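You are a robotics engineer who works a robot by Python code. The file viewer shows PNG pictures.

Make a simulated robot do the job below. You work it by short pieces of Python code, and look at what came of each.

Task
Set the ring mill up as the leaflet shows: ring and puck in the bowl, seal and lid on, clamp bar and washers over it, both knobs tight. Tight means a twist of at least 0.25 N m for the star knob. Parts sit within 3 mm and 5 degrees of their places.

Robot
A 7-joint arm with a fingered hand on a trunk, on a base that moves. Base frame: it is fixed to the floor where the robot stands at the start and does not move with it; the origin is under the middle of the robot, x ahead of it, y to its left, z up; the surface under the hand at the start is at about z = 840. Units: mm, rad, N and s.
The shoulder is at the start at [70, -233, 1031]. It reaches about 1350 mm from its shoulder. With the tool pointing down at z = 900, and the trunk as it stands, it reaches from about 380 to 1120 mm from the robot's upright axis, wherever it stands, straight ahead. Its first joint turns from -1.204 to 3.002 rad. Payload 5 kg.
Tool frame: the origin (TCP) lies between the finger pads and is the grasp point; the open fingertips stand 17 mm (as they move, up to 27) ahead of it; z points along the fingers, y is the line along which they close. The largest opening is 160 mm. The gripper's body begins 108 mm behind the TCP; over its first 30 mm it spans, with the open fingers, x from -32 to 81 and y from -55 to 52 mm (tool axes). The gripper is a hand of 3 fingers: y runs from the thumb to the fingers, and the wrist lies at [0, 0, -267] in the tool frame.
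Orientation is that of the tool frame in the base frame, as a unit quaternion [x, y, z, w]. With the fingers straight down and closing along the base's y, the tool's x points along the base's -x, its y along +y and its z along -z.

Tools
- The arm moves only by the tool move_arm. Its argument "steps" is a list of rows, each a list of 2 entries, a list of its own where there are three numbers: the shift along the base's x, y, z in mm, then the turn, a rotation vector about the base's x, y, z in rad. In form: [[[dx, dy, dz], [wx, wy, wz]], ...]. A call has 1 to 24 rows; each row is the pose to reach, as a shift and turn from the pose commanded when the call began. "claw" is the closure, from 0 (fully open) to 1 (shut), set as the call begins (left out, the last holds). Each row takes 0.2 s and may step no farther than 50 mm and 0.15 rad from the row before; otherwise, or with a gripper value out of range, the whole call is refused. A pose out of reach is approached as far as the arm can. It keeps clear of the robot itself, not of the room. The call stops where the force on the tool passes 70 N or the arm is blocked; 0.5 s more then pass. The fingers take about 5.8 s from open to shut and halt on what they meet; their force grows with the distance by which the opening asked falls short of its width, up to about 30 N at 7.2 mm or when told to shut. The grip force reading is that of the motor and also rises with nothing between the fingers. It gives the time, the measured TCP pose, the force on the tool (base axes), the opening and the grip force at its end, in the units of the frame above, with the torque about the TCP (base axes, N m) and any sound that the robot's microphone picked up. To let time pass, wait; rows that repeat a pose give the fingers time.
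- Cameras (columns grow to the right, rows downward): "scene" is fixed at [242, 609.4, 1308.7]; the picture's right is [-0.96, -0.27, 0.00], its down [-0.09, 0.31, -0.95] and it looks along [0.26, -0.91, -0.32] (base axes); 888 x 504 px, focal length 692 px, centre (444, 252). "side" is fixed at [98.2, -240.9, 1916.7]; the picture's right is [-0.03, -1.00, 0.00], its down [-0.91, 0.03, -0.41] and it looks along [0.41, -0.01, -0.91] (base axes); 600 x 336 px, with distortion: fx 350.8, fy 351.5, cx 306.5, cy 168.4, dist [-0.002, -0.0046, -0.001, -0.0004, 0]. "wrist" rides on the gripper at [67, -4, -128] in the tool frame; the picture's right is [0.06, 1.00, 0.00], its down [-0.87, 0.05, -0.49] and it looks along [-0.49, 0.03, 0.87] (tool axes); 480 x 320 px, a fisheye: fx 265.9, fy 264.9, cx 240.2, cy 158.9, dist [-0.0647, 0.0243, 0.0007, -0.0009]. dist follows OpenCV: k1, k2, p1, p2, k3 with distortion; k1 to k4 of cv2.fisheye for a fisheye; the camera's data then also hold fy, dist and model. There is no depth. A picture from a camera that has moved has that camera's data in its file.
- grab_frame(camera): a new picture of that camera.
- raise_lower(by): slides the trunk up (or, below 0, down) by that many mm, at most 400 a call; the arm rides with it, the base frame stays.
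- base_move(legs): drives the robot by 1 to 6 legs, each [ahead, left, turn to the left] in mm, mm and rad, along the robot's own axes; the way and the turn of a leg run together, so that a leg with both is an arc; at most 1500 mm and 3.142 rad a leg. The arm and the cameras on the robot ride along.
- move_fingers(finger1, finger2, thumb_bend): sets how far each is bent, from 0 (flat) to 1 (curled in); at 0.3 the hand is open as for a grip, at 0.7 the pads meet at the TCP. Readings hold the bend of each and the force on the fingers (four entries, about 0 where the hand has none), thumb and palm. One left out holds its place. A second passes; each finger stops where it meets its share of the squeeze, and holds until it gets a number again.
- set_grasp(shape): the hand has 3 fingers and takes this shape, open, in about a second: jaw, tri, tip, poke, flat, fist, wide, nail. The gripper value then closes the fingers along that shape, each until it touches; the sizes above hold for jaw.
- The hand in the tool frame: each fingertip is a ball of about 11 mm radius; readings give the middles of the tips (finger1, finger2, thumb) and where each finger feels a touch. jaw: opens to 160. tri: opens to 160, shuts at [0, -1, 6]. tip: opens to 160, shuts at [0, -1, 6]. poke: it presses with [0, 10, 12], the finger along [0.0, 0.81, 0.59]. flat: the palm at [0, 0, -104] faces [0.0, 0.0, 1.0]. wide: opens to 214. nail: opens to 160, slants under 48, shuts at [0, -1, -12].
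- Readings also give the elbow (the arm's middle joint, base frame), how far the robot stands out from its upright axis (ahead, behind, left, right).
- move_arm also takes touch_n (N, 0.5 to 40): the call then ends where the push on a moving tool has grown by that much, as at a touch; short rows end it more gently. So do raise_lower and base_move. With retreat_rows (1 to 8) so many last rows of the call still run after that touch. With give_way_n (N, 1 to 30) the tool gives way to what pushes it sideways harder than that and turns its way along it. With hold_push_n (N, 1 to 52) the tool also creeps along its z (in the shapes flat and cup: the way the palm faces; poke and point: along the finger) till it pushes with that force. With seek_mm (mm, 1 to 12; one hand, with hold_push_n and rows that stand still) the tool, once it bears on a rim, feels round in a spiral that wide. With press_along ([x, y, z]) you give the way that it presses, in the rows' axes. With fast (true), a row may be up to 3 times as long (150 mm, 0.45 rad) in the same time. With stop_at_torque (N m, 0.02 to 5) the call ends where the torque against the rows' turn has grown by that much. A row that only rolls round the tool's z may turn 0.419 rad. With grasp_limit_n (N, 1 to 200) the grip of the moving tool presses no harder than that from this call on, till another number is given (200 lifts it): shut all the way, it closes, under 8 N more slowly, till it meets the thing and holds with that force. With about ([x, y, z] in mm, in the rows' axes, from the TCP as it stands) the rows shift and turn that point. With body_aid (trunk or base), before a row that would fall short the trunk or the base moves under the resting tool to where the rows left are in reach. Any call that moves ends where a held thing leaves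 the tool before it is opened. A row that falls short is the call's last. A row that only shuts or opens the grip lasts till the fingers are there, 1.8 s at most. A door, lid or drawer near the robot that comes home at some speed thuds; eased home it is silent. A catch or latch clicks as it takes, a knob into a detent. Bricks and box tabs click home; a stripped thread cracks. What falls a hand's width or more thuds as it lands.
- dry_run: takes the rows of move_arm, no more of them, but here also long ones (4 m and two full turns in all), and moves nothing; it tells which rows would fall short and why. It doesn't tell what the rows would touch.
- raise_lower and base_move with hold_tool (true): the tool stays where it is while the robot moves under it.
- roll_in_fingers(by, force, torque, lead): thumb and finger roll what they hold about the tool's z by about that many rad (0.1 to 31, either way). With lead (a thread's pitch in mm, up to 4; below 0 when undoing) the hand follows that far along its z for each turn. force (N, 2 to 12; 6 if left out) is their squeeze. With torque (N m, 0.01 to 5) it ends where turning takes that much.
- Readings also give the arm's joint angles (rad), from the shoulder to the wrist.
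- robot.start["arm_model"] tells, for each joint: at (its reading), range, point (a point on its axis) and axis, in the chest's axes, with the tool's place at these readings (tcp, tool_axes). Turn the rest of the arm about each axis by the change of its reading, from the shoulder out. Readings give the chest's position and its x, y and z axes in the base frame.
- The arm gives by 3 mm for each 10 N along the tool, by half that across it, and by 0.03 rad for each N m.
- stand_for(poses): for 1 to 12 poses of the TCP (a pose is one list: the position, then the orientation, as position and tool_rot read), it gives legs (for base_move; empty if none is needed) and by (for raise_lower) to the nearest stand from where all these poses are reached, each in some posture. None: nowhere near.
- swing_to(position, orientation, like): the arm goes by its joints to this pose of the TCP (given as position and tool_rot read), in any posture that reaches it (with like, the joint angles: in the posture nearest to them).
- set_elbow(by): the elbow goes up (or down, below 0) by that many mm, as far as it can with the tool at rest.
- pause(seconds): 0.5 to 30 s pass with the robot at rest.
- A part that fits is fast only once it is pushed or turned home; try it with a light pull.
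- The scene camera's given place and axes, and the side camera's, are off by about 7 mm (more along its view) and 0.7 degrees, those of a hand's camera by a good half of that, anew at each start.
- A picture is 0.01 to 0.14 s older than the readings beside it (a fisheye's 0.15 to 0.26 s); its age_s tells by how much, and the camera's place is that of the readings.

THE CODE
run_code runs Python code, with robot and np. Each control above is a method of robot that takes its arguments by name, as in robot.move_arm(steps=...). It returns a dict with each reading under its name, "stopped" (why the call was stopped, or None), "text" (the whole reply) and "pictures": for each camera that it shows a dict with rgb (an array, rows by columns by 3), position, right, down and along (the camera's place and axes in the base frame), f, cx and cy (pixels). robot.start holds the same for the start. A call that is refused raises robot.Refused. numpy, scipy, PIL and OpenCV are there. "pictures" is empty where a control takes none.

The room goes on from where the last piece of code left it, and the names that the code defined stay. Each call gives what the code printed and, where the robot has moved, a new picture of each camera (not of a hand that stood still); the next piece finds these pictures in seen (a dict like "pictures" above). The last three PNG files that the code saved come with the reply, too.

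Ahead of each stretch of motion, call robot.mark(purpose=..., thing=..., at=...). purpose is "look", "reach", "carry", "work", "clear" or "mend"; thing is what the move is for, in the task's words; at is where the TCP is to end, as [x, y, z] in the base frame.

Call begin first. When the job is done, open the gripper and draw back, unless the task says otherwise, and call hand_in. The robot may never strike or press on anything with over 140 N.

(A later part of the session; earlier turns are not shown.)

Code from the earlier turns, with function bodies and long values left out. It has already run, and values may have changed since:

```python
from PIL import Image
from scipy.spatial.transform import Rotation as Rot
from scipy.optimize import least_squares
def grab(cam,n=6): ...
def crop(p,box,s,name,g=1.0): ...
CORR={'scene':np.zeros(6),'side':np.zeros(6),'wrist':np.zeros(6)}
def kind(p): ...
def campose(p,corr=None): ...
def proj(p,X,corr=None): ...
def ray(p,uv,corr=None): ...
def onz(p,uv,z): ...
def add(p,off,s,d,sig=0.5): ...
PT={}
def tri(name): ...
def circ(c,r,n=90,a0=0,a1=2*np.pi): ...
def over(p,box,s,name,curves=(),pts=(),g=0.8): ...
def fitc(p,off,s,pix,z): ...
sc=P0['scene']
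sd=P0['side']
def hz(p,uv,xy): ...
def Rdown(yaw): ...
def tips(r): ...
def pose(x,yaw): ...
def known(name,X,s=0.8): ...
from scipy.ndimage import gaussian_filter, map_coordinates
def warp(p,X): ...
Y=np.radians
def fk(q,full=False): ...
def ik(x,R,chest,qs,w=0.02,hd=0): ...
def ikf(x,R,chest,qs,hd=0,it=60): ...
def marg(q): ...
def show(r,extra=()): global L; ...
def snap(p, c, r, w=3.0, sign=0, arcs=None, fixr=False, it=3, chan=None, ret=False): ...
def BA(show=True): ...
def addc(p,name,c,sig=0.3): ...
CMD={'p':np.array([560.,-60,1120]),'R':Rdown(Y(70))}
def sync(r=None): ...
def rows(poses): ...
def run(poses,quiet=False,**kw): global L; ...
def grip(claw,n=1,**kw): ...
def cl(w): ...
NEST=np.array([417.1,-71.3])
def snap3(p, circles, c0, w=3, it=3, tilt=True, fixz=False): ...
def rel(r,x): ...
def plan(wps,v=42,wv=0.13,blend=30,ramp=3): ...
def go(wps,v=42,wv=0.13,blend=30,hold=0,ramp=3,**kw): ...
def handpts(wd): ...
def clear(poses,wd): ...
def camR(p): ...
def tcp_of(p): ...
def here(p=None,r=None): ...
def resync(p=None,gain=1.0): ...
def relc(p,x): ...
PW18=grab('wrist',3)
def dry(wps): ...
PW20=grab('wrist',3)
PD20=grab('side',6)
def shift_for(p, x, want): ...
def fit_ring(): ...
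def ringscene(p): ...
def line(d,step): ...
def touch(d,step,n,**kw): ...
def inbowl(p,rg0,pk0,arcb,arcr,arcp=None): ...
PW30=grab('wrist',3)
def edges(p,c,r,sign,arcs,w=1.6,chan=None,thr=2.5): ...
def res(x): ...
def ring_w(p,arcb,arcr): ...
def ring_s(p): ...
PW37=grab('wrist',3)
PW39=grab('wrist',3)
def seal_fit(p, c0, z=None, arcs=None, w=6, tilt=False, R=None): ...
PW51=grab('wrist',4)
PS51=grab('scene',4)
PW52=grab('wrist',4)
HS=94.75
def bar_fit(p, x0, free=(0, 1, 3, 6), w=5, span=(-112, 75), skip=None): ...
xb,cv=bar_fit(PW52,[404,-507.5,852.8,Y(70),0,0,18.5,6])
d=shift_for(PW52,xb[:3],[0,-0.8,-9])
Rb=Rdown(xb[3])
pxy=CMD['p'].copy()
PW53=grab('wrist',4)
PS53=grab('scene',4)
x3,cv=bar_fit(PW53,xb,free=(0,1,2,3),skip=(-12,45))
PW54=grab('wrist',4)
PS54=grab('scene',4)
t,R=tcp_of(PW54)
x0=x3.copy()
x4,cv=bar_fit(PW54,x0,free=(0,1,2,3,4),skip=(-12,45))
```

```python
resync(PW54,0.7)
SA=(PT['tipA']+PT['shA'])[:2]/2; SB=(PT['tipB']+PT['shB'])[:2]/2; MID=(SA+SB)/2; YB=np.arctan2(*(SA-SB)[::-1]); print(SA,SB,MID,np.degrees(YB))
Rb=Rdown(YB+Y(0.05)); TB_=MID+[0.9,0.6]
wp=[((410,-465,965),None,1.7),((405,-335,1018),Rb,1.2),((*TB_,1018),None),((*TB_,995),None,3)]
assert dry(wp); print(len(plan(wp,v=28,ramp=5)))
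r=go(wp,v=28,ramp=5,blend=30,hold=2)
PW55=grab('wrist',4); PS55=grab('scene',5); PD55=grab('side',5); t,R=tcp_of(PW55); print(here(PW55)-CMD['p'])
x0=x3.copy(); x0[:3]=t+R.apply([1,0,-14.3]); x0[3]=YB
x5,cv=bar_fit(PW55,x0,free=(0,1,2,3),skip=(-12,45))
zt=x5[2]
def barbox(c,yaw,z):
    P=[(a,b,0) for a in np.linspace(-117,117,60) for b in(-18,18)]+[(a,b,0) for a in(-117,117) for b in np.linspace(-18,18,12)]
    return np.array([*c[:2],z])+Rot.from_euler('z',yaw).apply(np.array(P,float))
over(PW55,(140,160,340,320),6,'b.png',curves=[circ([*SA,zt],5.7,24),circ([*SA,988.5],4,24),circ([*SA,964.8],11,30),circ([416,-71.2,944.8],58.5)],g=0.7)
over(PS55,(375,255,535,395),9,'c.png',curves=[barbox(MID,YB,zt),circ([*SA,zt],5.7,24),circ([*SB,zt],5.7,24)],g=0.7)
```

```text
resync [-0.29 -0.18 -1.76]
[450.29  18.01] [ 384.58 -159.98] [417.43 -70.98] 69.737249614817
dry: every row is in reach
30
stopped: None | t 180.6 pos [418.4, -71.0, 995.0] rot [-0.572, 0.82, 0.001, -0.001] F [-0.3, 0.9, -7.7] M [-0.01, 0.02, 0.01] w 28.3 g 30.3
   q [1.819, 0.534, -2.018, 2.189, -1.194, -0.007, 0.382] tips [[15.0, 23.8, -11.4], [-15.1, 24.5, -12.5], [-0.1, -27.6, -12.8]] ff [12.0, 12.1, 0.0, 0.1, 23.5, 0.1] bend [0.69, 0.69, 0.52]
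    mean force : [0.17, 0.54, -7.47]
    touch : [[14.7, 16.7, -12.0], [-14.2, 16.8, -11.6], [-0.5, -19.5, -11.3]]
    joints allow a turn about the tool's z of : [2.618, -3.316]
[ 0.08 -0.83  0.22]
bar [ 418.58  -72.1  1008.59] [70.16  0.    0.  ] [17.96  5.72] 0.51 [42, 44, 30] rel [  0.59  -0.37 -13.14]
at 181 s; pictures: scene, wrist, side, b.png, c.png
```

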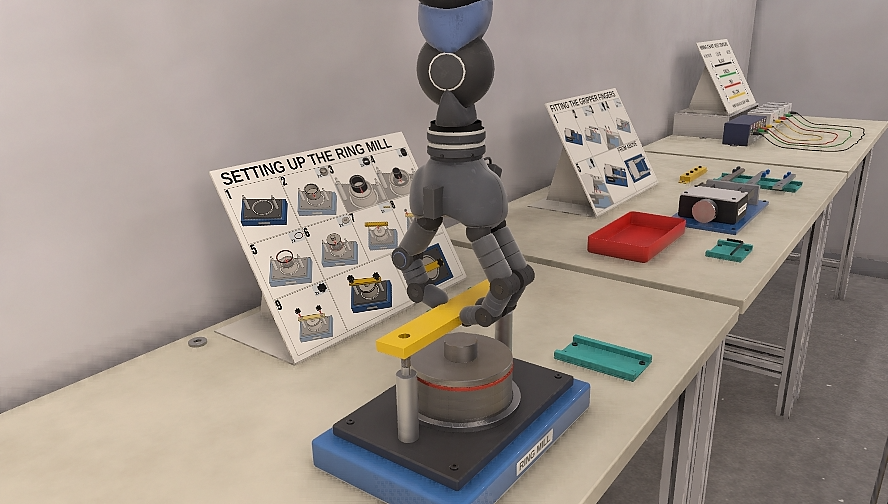

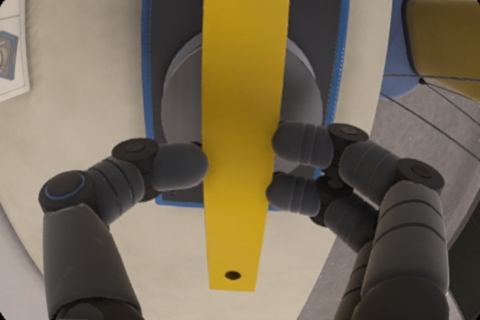

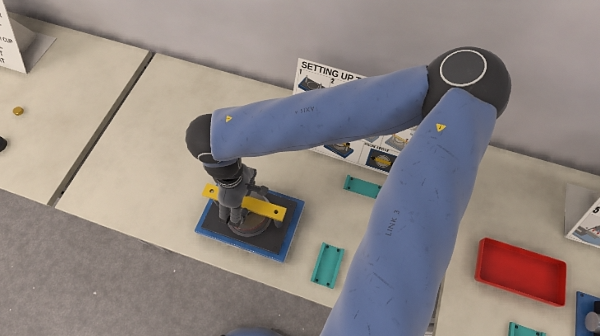

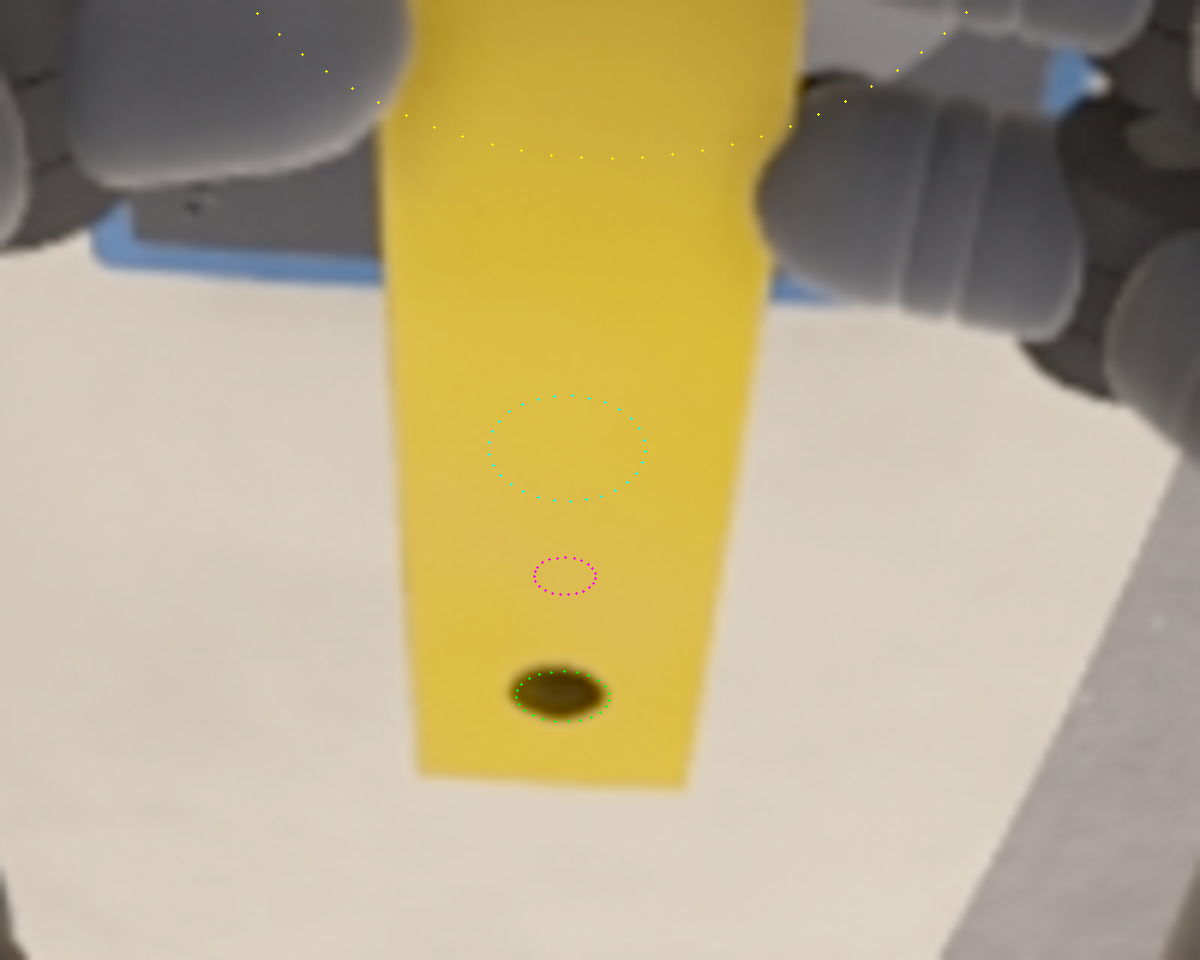

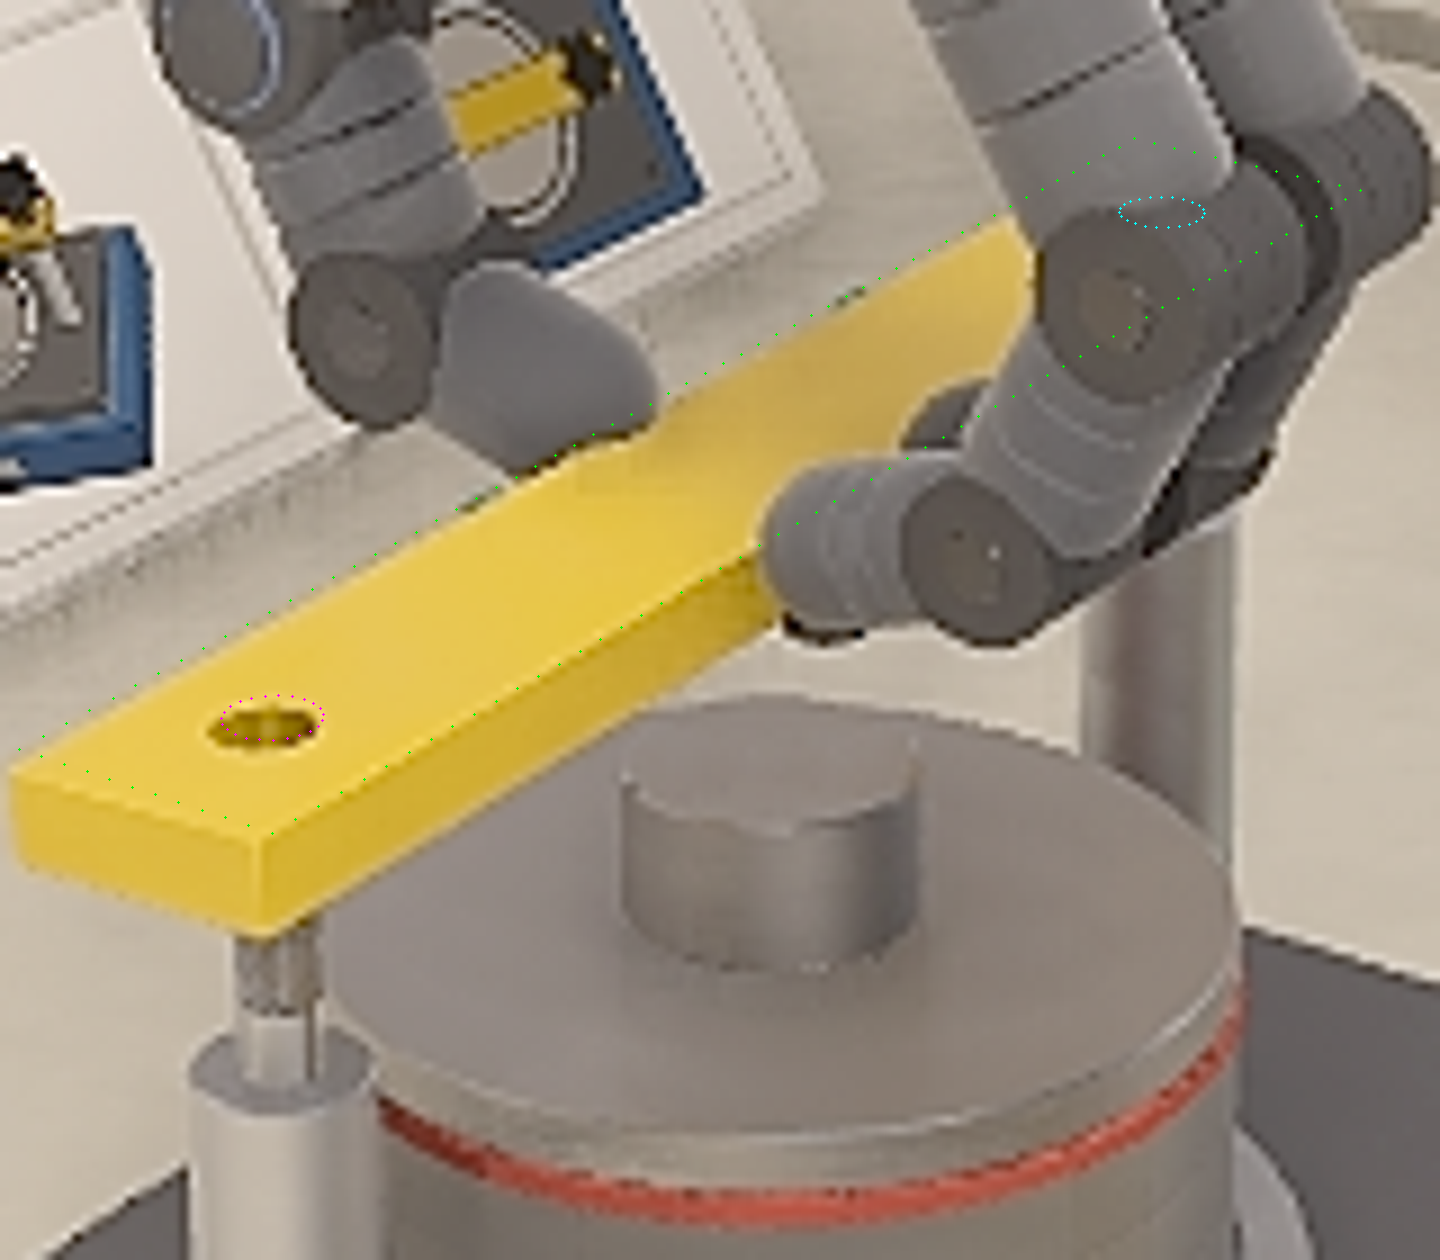

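```python
def blob(p,X,rad):
    g=p['rgb'].astype(float).mean(2); u=proj(p,np.array(X,float))
    for k in range(4):
        yy,xx=np.mgrid[-rad:rad+.01:.25,-rad:rad+.01:.25]; v=map_coordinates(g,[u[1]-.5+yy,u[0]-.5+xx],order=3); m=np.hypot(xx,yy)<=rad
        wt=np.clip(np.percentile(v[m],80)*.9-v,0,None)*m; u=u+np.array([(wt*xx).sum(),(wt*yy).sum()])/wt.sum()
    return u
def tri2(obs):
    A=np.zeros((3,3));b=np.zeros(3)
    for p,uv in obs:
        o,v=ray(p,uv); M=np.eye(3)-np.outer(v,v); A+=M;b+=M@o
    return np.linalg.solve(A,b)
uA=blob(PD55,[*SA,1008],3.5); uB=blob(PD55,[*SB,1008],3.5); uS=blob(PS55,[*SA,1008],7); uW=blob(PW55,[*SA,1008],10)
HA=tri2([(PD55,uA),(PS55,uS),(PW55,uW)]); print('A',HA,HA[:2]-SA,tri2([(PD55,uA),(PS55,uS)])-[*SA,0],tri2([(PW55,uW),(PS55,uS)])-[*SA,0])
print('side A',onz(PD55,uA,HA[2])[:2]-SA,'side B',onz(PD55,uB,1008.7)[:2]-SB)
for p in (sd,PD20): print(snap(p,[*SB,964.8],10.5,w=1.5,sign=-1,arcs=[(-120,30)],fixr=True),snap(p,[*NEST,895.9],70.4,w=2,sign=-1,arcs=[(100,260)],fixr=True))
print('lid in wrist',snap(PW55,[416,-71.2,944.8],58.7,w=4,sign=0,arcs=[(165,205),(305,350)],fixr=True),snap(PW51,[416,-71.2,944.8],58.7,w=4,sign=0,fixr=True),snap(PS51,[416,-71.2,944.8],58.7,w=2,sign=0,fixr=True))
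over(PD55,(195,175,295,230),14,'a.png',curves=[barbox(MID,YB,1008),circ([*SA,1007.5],5.7,24),circ([*SB,1008.7],5.7,24)],g=0.7)
over(PD20,(195,175,295,230),14,'b.png',curves=[circ([*SA,988.5],4.5,12),circ([*SB,988.5],4.5,12),circ([*SA,964.8],11,20),circ([*SB,964.8],11,20)],g=0.7)
```

```text
A [ 451.59   18.44 1007.55] [1.3  0.43] [   1.56    0.38 1007.62] [   0.7     0.39 1007.35]
side A [2.63 0.63] side B [ 0.82 -1.81]
(array([ 383.79, -161.67,  964.8 ]), 10.5, 0.12, 50) (array([417.8 , -70.84, 895.9 ]), 70.4, 0.1, 54)
(array([ 383.93, -161.39,  964.8 ]), 10.5, 0.15, 50) (array([417.51, -70.74, 895.9 ]), 70.4, 0.11, 54)
lid in wrist (array([415.88, -73.09, 944.8 ]), 58.7, 0.31, 24) (array([415.95, -71.1 , 944.8 ]), 58.7, 0.55, 111) (array([416.18, -71.9 , 944.8 ]), 58.7, 0.22, 116)
at 181 s; pictures: a.png, b.png
```

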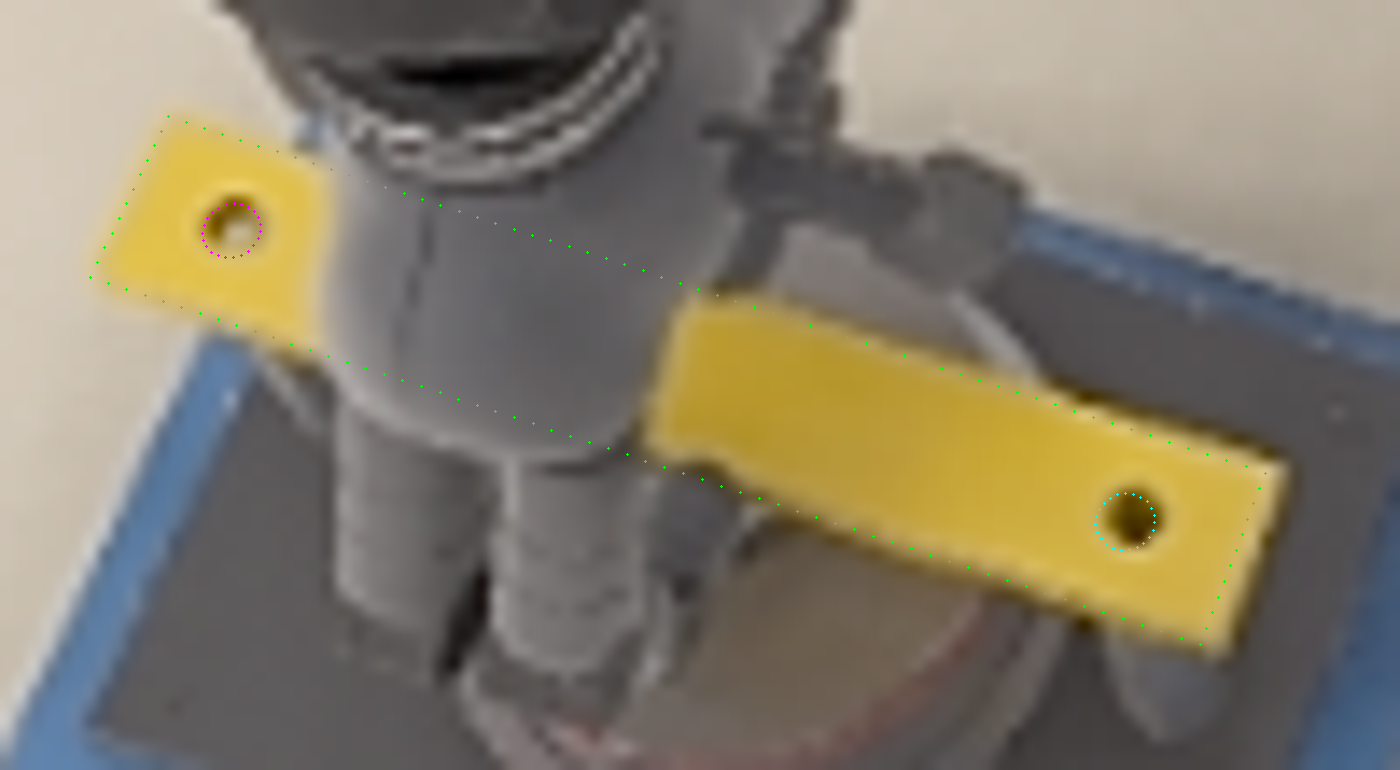

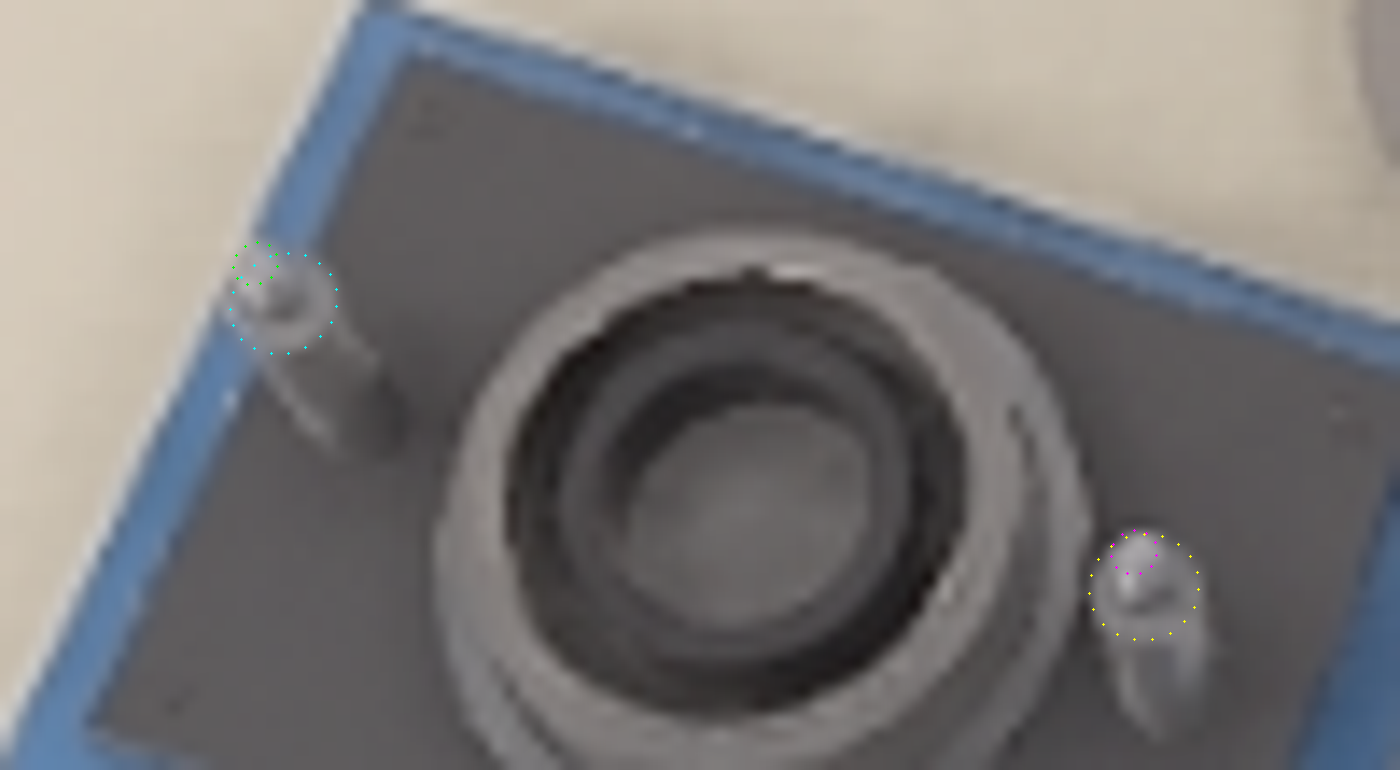

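```python
import inspect
print(CMD['p'], CMD['R'].as_quat())
print({k:v for k,v in L.items() if k not in('pictures','text')})
```

```text
[418.33 -70.38 995.  ] [-0.57  0.82  0.    0.  ]
{'stopped': None, 't': 180.6, 'position': [418.4, -71.0, 995.0], 'tool_rot': [-0.572, 0.82, 0.001, -0.001], 'contact_force': [-0.3, 0.9, -7.7], 'mean force': [0.17, 0.54, -7.47], 'moment': [-0.01, 0.02, 0.01], 'width': 28.3, 'grasp_force': 30.3, 'shape': 'nail', 'bend': [0.69, 0.69, 0.52], 'finger forces': [12.0, 12.1, 0.0, 0.1, 23.5, 0.1], 'fingertips': [[15.0, 23.8, -11.4], [-15.1, 24.5, -12.5], [-0.1, -27.6, -12.8]], 'touch': [[14.7, 16.7, -12.0], [-14.2, 16.8, -11.6], [-0.5, -19.5, -11.3]], 'joint angles': [1.819, 0.534, -2.018, 2.189, -1.194, -0.007, 0.382], 'elbow': [390.8, -463.4, 1517.0], "joints allow a turn about the tool's z of": [2.618, -3.316], 'trunk travel left (down, up)': [-801.0, 139.0], 'robot x, y, heading': [-167.5, 30.4, -0.003], 'stands out': [678.0, 280.0, 280.0, 587.0], 'chest position': [-161.6, 26.0, 1410.4], 'chest axes': [[1.0, -0.002, -0.0049], [0.002, 1.0, 0.0034], [0.0049, -0.0034, 1.0]]}
at 181 s; pictures: none, as the robot has not moved
```

```python
W=grab('wrist');S=grab('scene');D=grab('side')
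crop(W,(0,0,480,320),2.5,'w.png',0.8)
u=proj(S,np.array([417,-71,960.]));print(u)
crop(S,(int(u[0]-130),int(u[1]-130),int(u[0]+130),int(u[1]+110)),4,'s.png',0.8)
crop(D,(0,0,600,336),2,'d.png',0.8)
```

```text
[459.95 343.67]
at 181 s; pictures: w.png, s.png, d.png
```

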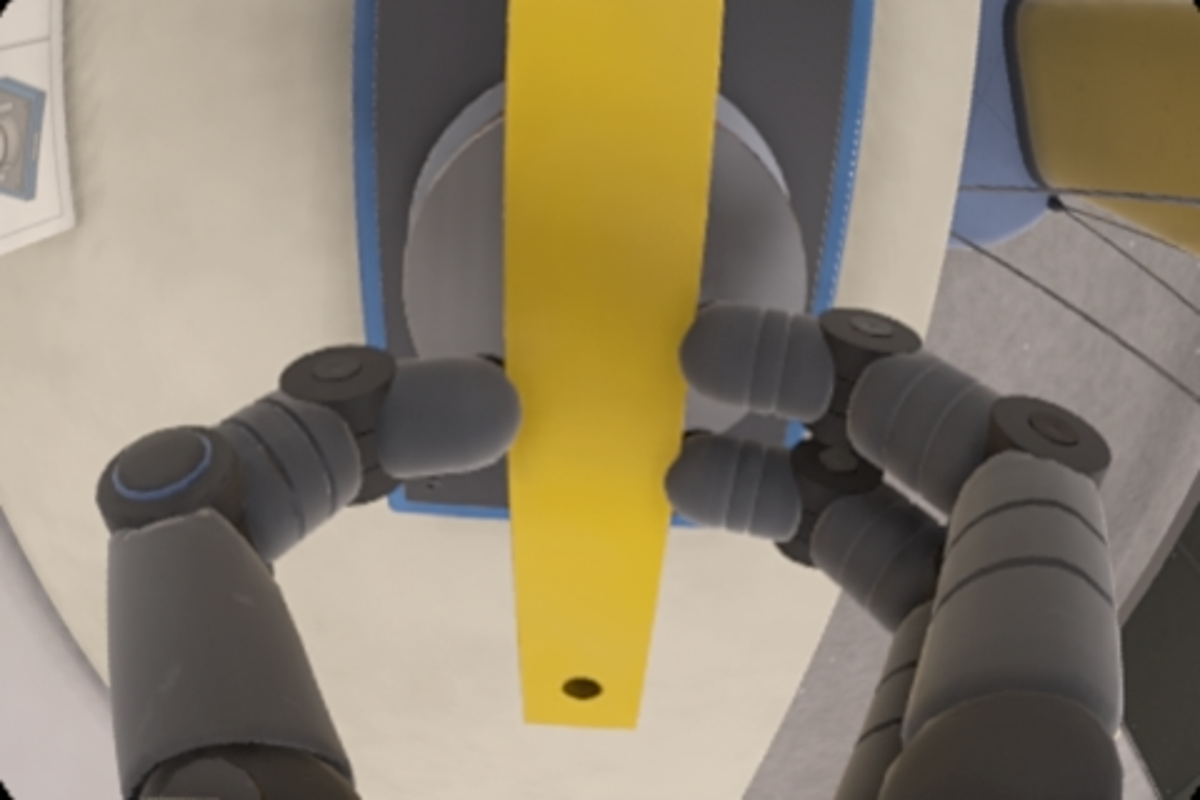

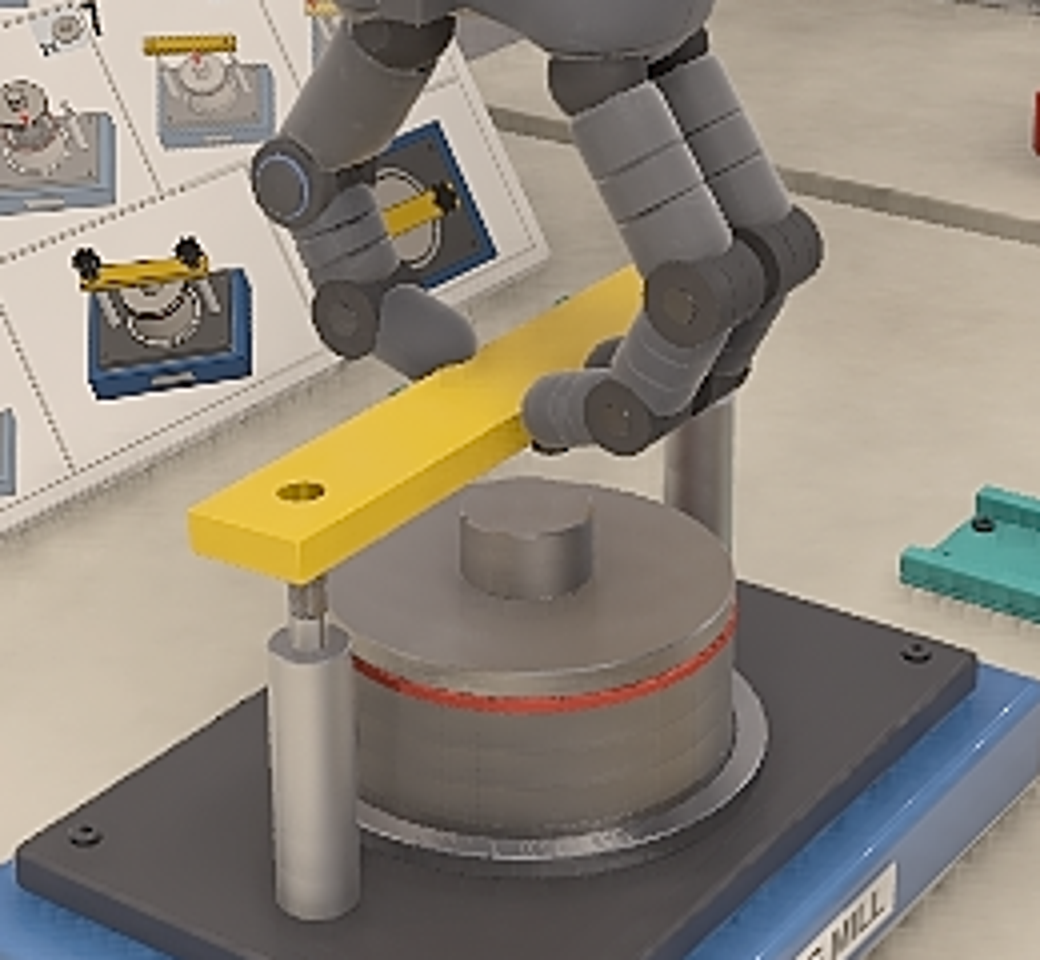

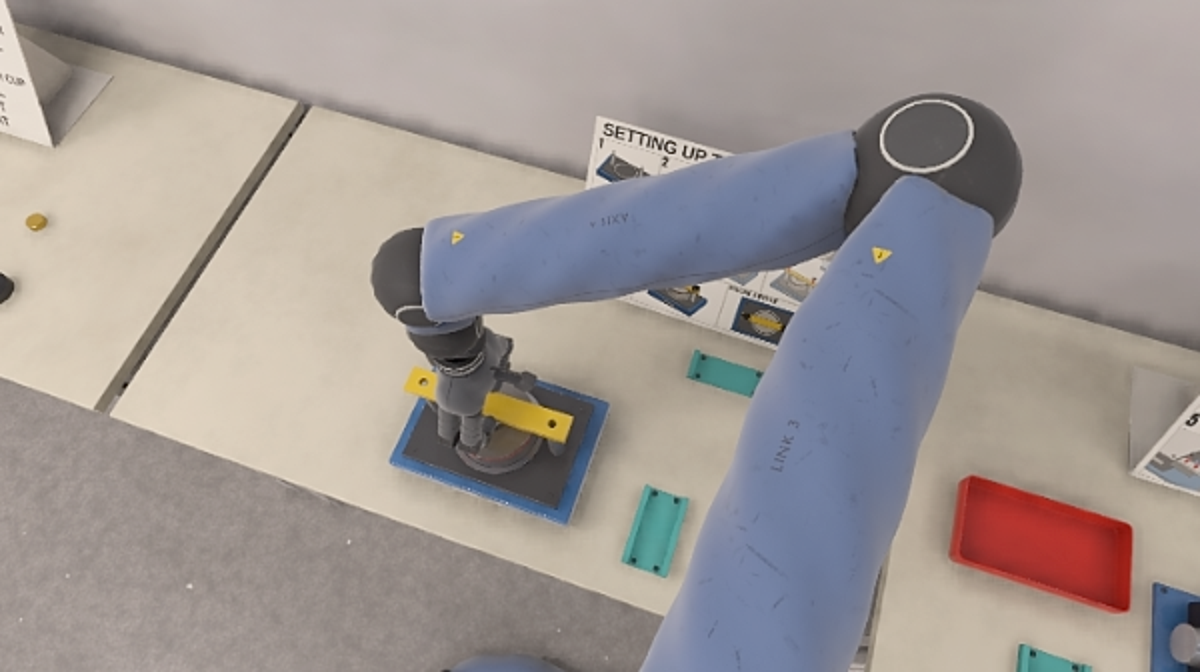

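```python
robot.mark(purpose='carry',thing='clamp bar',at=[417.3,-70.9,964])
p0=CMD['p'].copy(); R1=Rot.from_rotvec([0,0,Y(-0.15)])*CMD['R']
p1=p0+np.array([-1.1,0.1,-2.5])
ps=[(p1,R1)]+[(p1+np.array([0,0,-dz]),R1) for dz in [2,3.5,5,6.5,8,10,13,16,19,22,25,27,29,30.5,32]]
r=run(ps,touch_n=3.5)
```

```text
stopped: stopped in row 12: the force on the tool changed by as much as was asked; the commanded pose now lies on the row's line, as far along as the tool got | t 183.4 pos [416.8, -71.6, 973.7] rot [-0.572, 0.82, 0.001, -0.001] F [0.6, 0.9, -6.9] M [0.0, 0.02, -0.02] w 28.3 g 30.0
   q [1.785, 0.532, -2.028, 2.178, -1.185, -0.04, 0.375] tips [[15.0, 23.8, -11.4], [-15.1, 24.5, -12.5], [-0.1, -27.6, -12.8]] ff [12.6, 12.5, 0.0, 0.0, 24.6, 0.0] bend [0.69, 0.69, 0.52]
    touch : [[15.5, 17.1, -11.9], [-15.0, 17.2, -11.5], [0.1, -18.7, -11.7]]
    joints allow a turn about the tool's z of : [2.618, -3.491]
    stopped in row 12 : the force on the tool changed by as much as was asked; the commanded pose now lies on the row's line, as far along as the tool got
at 183 s; pictures: scene, wrist, side
```

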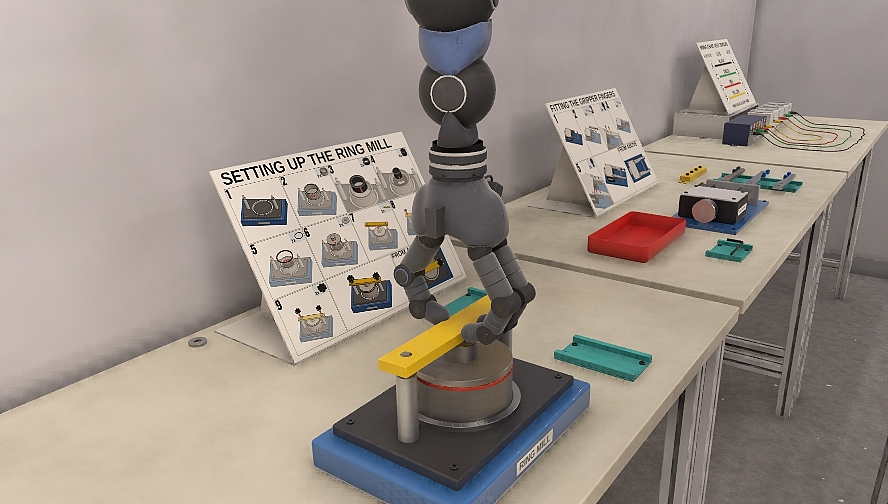

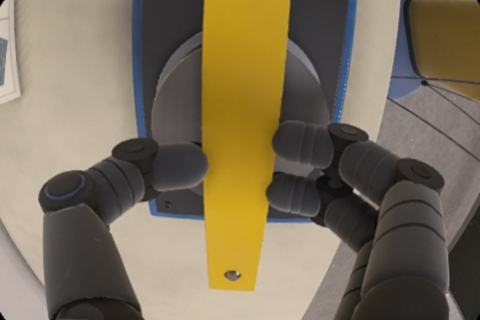

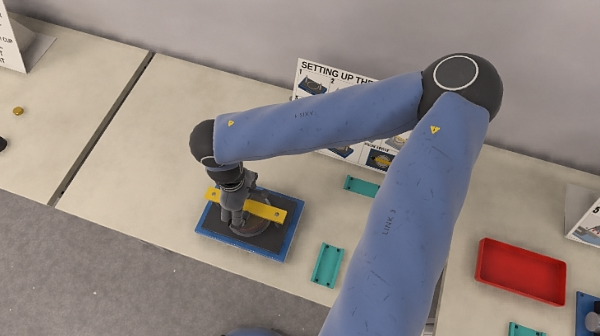

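```python
CMD['p'][:2]=p1[:2]
r=touch([0,0,-13],3.3,7.0)
```

```text
stopped: stopped in row 3: the force on the tool changed by as much as was asked; the commanded pose now lies on the row's line, as far along as the tool got | t 184.5 pos [418.1, -71.3, 973.9] rot [-0.572, 0.82, 0.001, -0.001] F [-0.4, -1.0, -7.5] M [0.0, 0.02, -0.05] w 28.3 g 30.4
   q [1.784, 0.531, -2.026, 2.176, -1.187, -0.042, 0.374] tips [[15.3, 25.3, -12.2], [-14.6, 24.8, -11.4], [-0.1, -27.6, -12.8]] ff [12.9, 12.8, 0.1, 0.0, 24.8, 0.0] bend [0.68, 0.68, 0.52]
    touch : [[15.0, 16.9, -12.8], [-14.6, 17.5, -11.7], [-0.4, -19.2, -12.0]]
    joints allow a turn about the tool's z of : [2.618, -3.491]
    stopped in row 3 : the force on the tool changed by as much as was asked; the commanded pose now lies on the row's line, as far along as the tool got
at 184 s; pictures: scene, wrist, side
```

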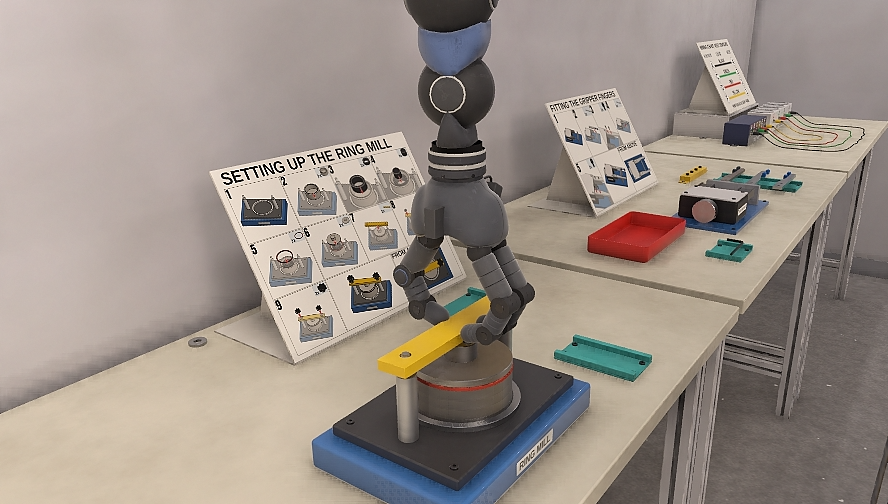

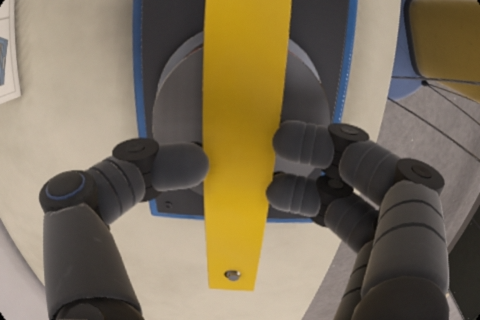

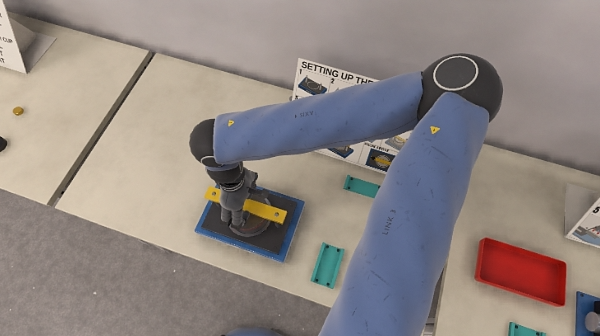

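```python
W=grab('wrist');S=grab('scene',10);D=grab('side')
print(r['text'])
crop(S,(360,290,540,450),6,'s.png',0.8)
SA3=np.r_[SA[:2],964.8];SB3=np.r_[SB[:2],964.8]
over(S,(360,290,540,450),6,'s2.png',[circ(SA3,11,60),circ(SB3,11,60),circ(np.r_[MID[:2],965],18,60),circ(np.r_[SA[:2],988.7],5,40)])
crop(W,(180,220,300,310),8,'w.png',0.8)
```

```text
t: 184.5
position: [418.1, -71.3, 973.9]
tool_rot: [-0.572, 0.82, 0.001, -0.001]
contact_force: [-0.4, -1.0, -7.5]
moment: [0.0, 0.02, -0.05]
width: 28.3
grasp_force: 30.4
shape: nail
bend: [0.68, 0.68, 0.52]
finger forces: [12.9, 12.8, 0.1, 0.0, 24.8, 0.0]
fingertips: [[15.3, 25.3, -12.2], [-14.6, 24.8, -11.4], [-0.1, -27.6, -12.8]]
touch: [[15.0, 16.9, -12.8], [-14.6, 17.5, -11.7], [-0.4, -19.2, -12.0]]
joint angles: [1.784, 0.531, -2.026, 2.176, -1.187, -0.042, 0.374]
elbow: [393.8, -459.0, 1499.8]
joints allow a turn about the tool's z of: [2.618, -3.491]
trunk travel left (down, up): [-801.0, 139.0]
robot x, y, heading: [-167.5, 30.3, -0.003]
stands out: [677.0, 280.0, 280.0, 586.0]
chest position: [-161.5, 26.0, 1410.2]
chest axes: [[1.0, -0.002, -0.005], [0.002, 1.0, 0.0034], [0.005, -0.0034, 1.0]]
stopped in row 3: the force on the tool changed by as much as was asked; the commanded pose now lies on the row's line, as far along as the tool got
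at 184 s; pictures: s.png, s2.png, w.png
```

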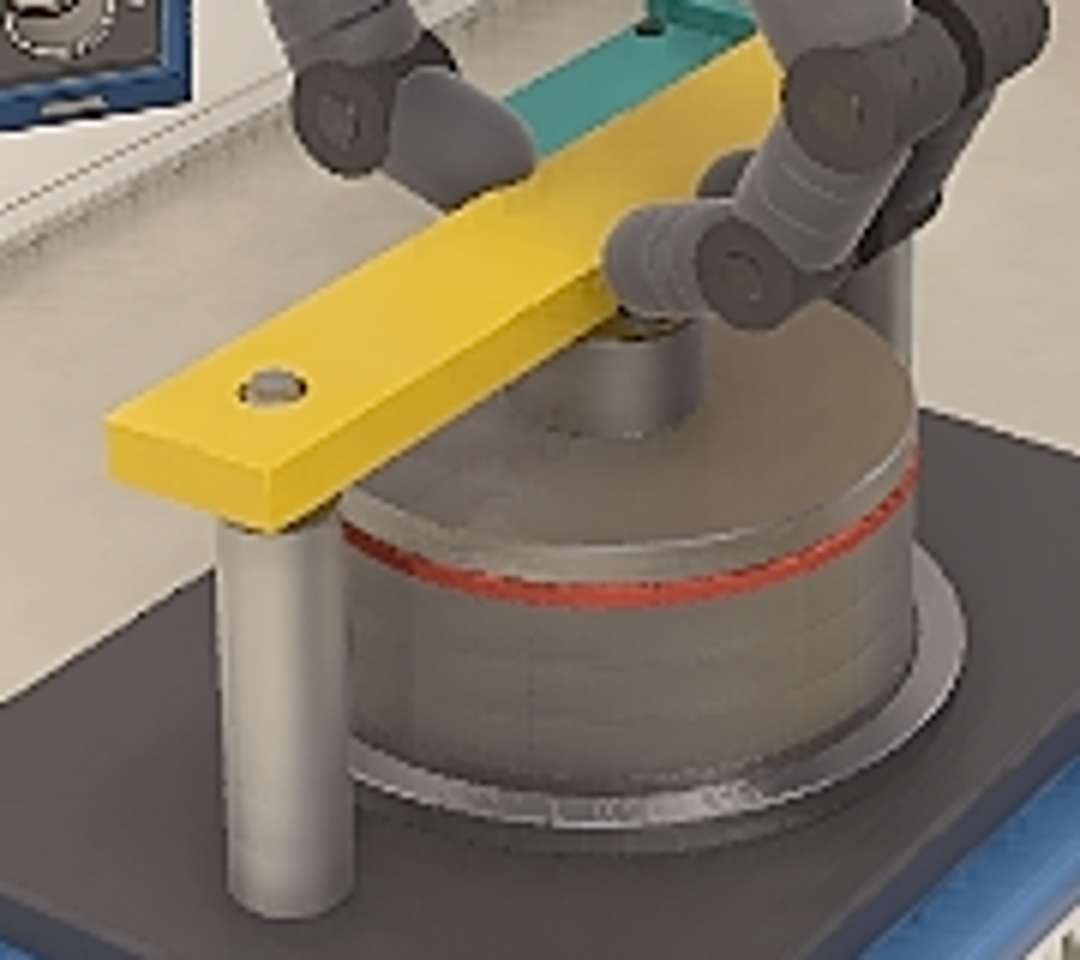

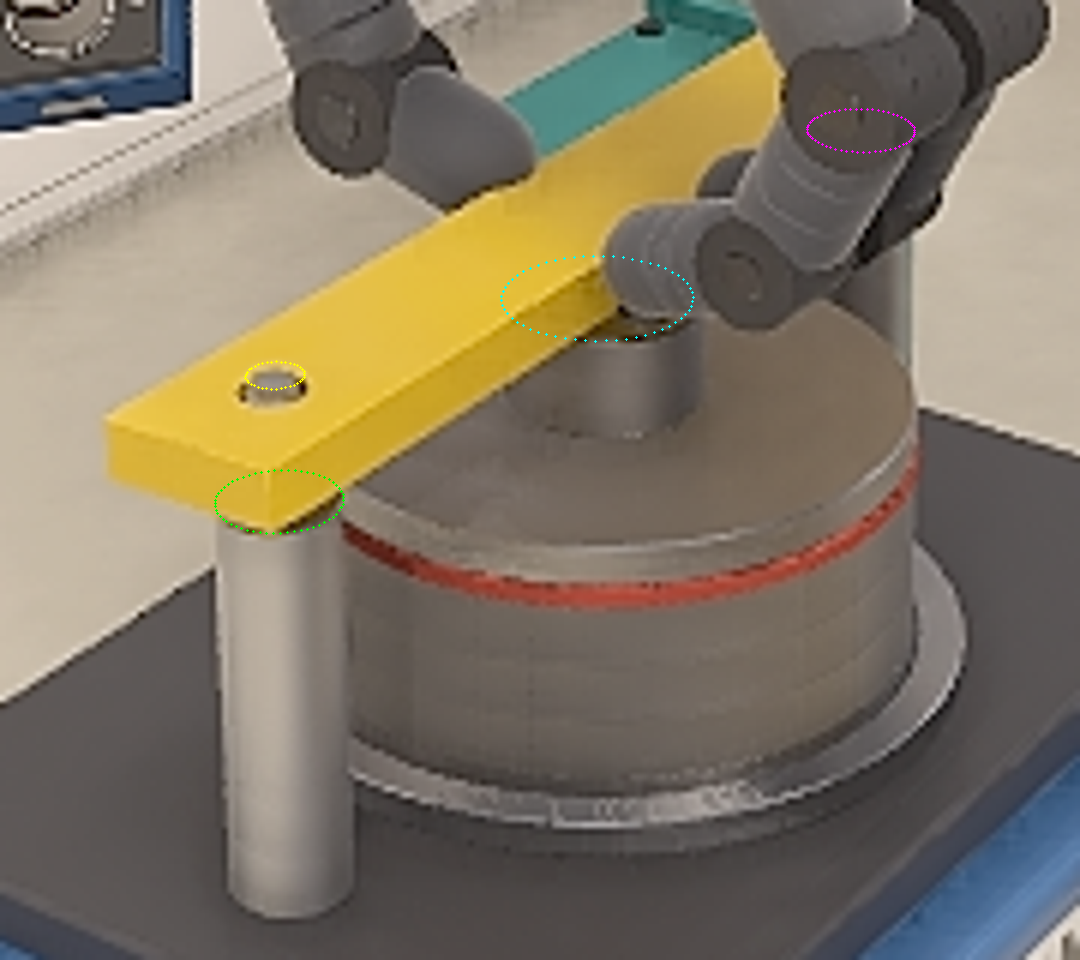

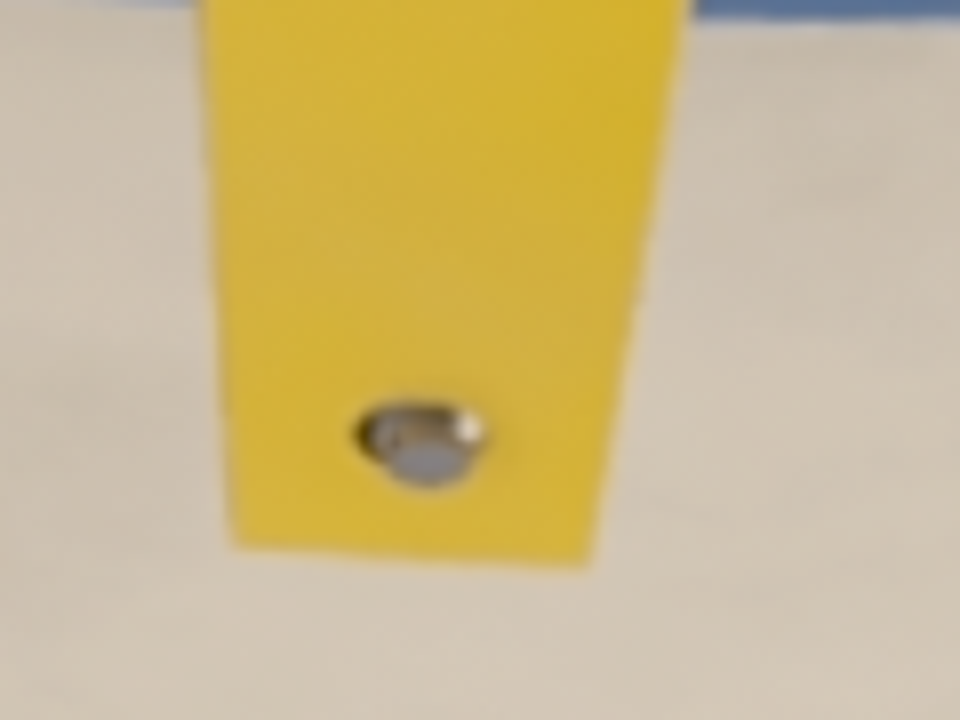

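```python
W=grab('wrist',12);S=grab('scene',12);D=grab('side',12)
tA=np.r_[SA[:2],988.7]; tB=np.r_[SB[:2],988.7]
def cr(p,X,h,s,g=0.9):
    u=proj(p,X); b=(int(u[0]-h),int(u[1]-h),int(u[0]+h),int(u[1]+h)); print(b,u)
    a=(255*(p['rgb']/255.)**g).astype(np.uint8)
    return np.array(Image.fromarray(a).crop(b).resize((int(2*h*s),int(2*h*s)),Image.LANCZOS))
Image.fromarray(np.hstack([cr(W,tA,14,24),cr(S,tA,14,24)])).save('a.png')
Image.fromarray(np.hstack([cr(D,tA,12,28),cr(D,tB,12,28)])).save('b.png')
```

```text
(219, 264, 247, 292) [233.88 278.09]
(391, 338, 419, 366) [405.89 352.57]
(201, 181, 225, 205) [213.23 193.82]
(264, 202, 288, 226) [276.02 214.45]
at 184 s; pictures: a.png, b.png
```

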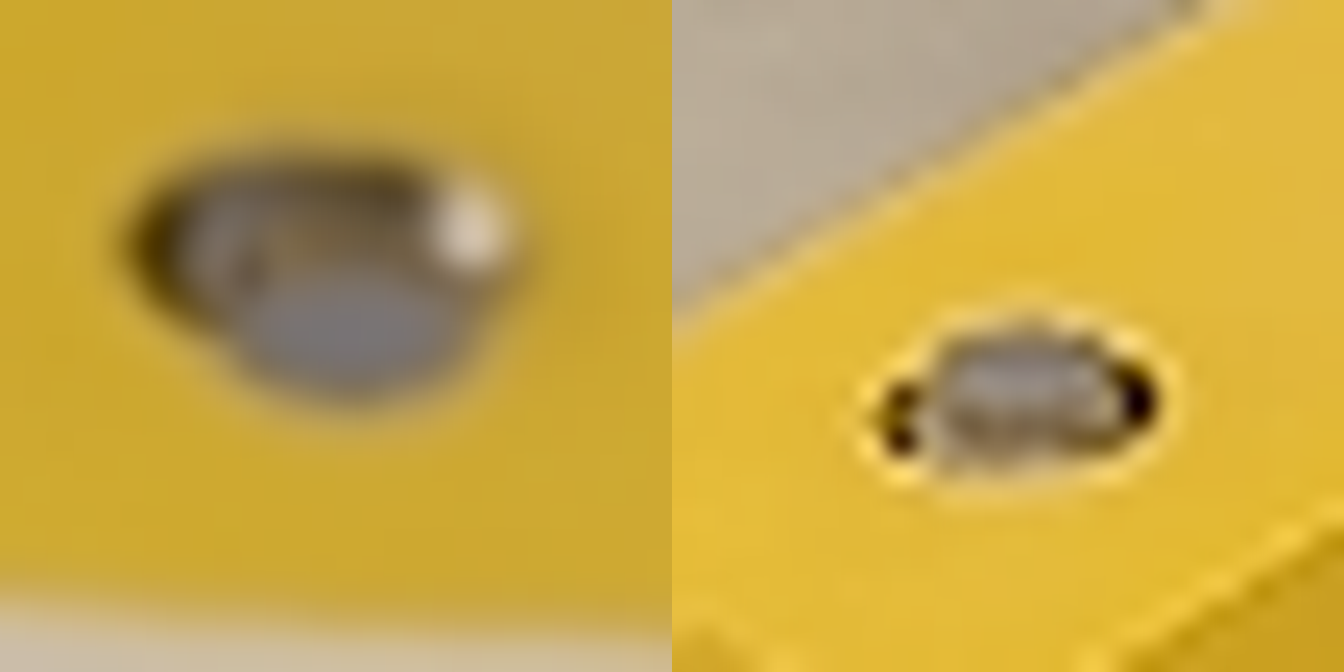

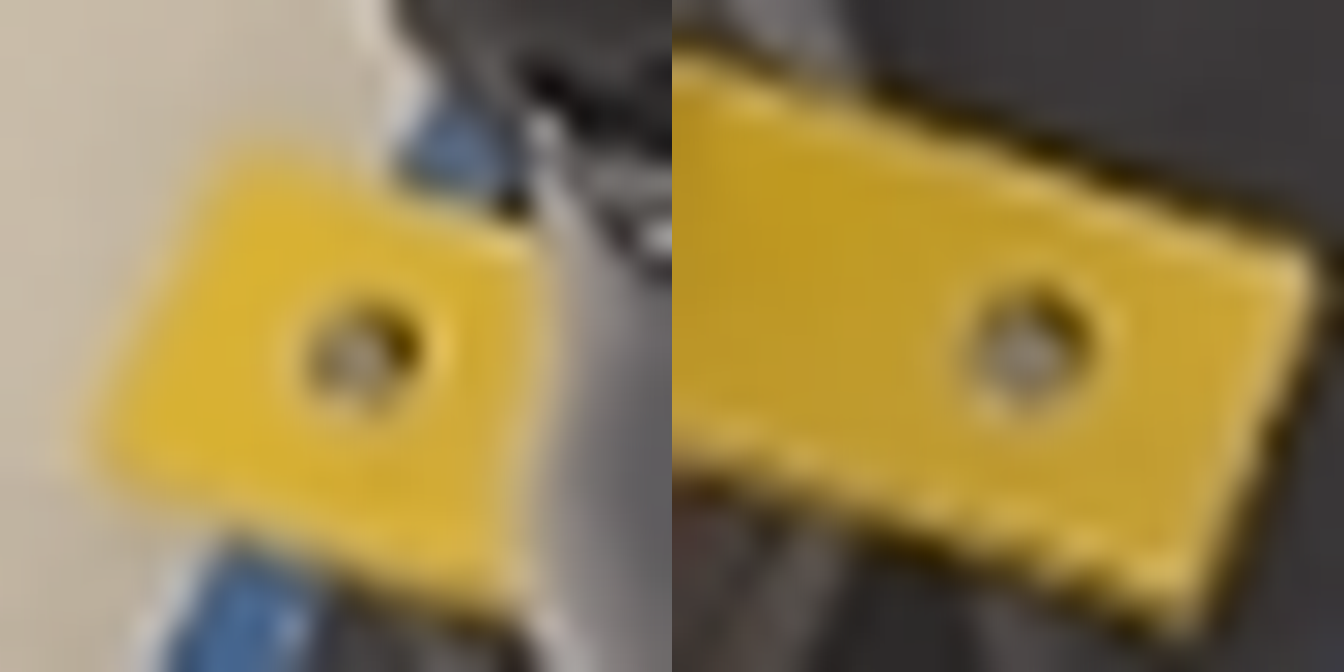

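```python
p0=CMD['p'].copy(); print(p0)
p1=p0+np.array([-0.5,1.0,0.3])
ps=[(p1,CMD['R'])]+[(p1+np.array([0,0,-dz]),CMD['R']) for dz in [1,3,6,9,11,13]]
r=run(ps,touch_n=7.0)
```

```text
[417.23 -70.28 973.9 ]
stopped: stopped in row 7: the force on the tool changed by as much as was asked; the commanded pose now lies on the row's line, as far along as the tool got | t 186.7 pos [416.5, -70.7, 965.5] rot [-0.571, 0.821, 0.0, -0.001] F [-0.5, -0.4, -5.2] M [0.01, 0.0, 0.01] w 28.8 g 30.3
   q [1.77, 0.529, -2.028, 2.173, -1.185, -0.058, 0.375] tips [[15.3, 25.3, -12.2], [-14.6, 24.8, -11.4], [0.2, -26.7, -13.4]] ff [12.7, 13.2, 0.1, 0.0, 25.9, 0.1] bend [0.68, 0.68, 0.52]
    touch : [[15.1, 17.0, -12.1], [-15.1, 16.8, -12.1], [-1.1, -19.3, -12.1]]
    joints allow a turn about the tool's z of : [2.618, -3.491]
    stopped in row 7 : the force on the tool changed by as much as was asked; the commanded pose now lies on the row's line, as far along as the tool got
at 187 s; pictures: scene, wrist, side
```

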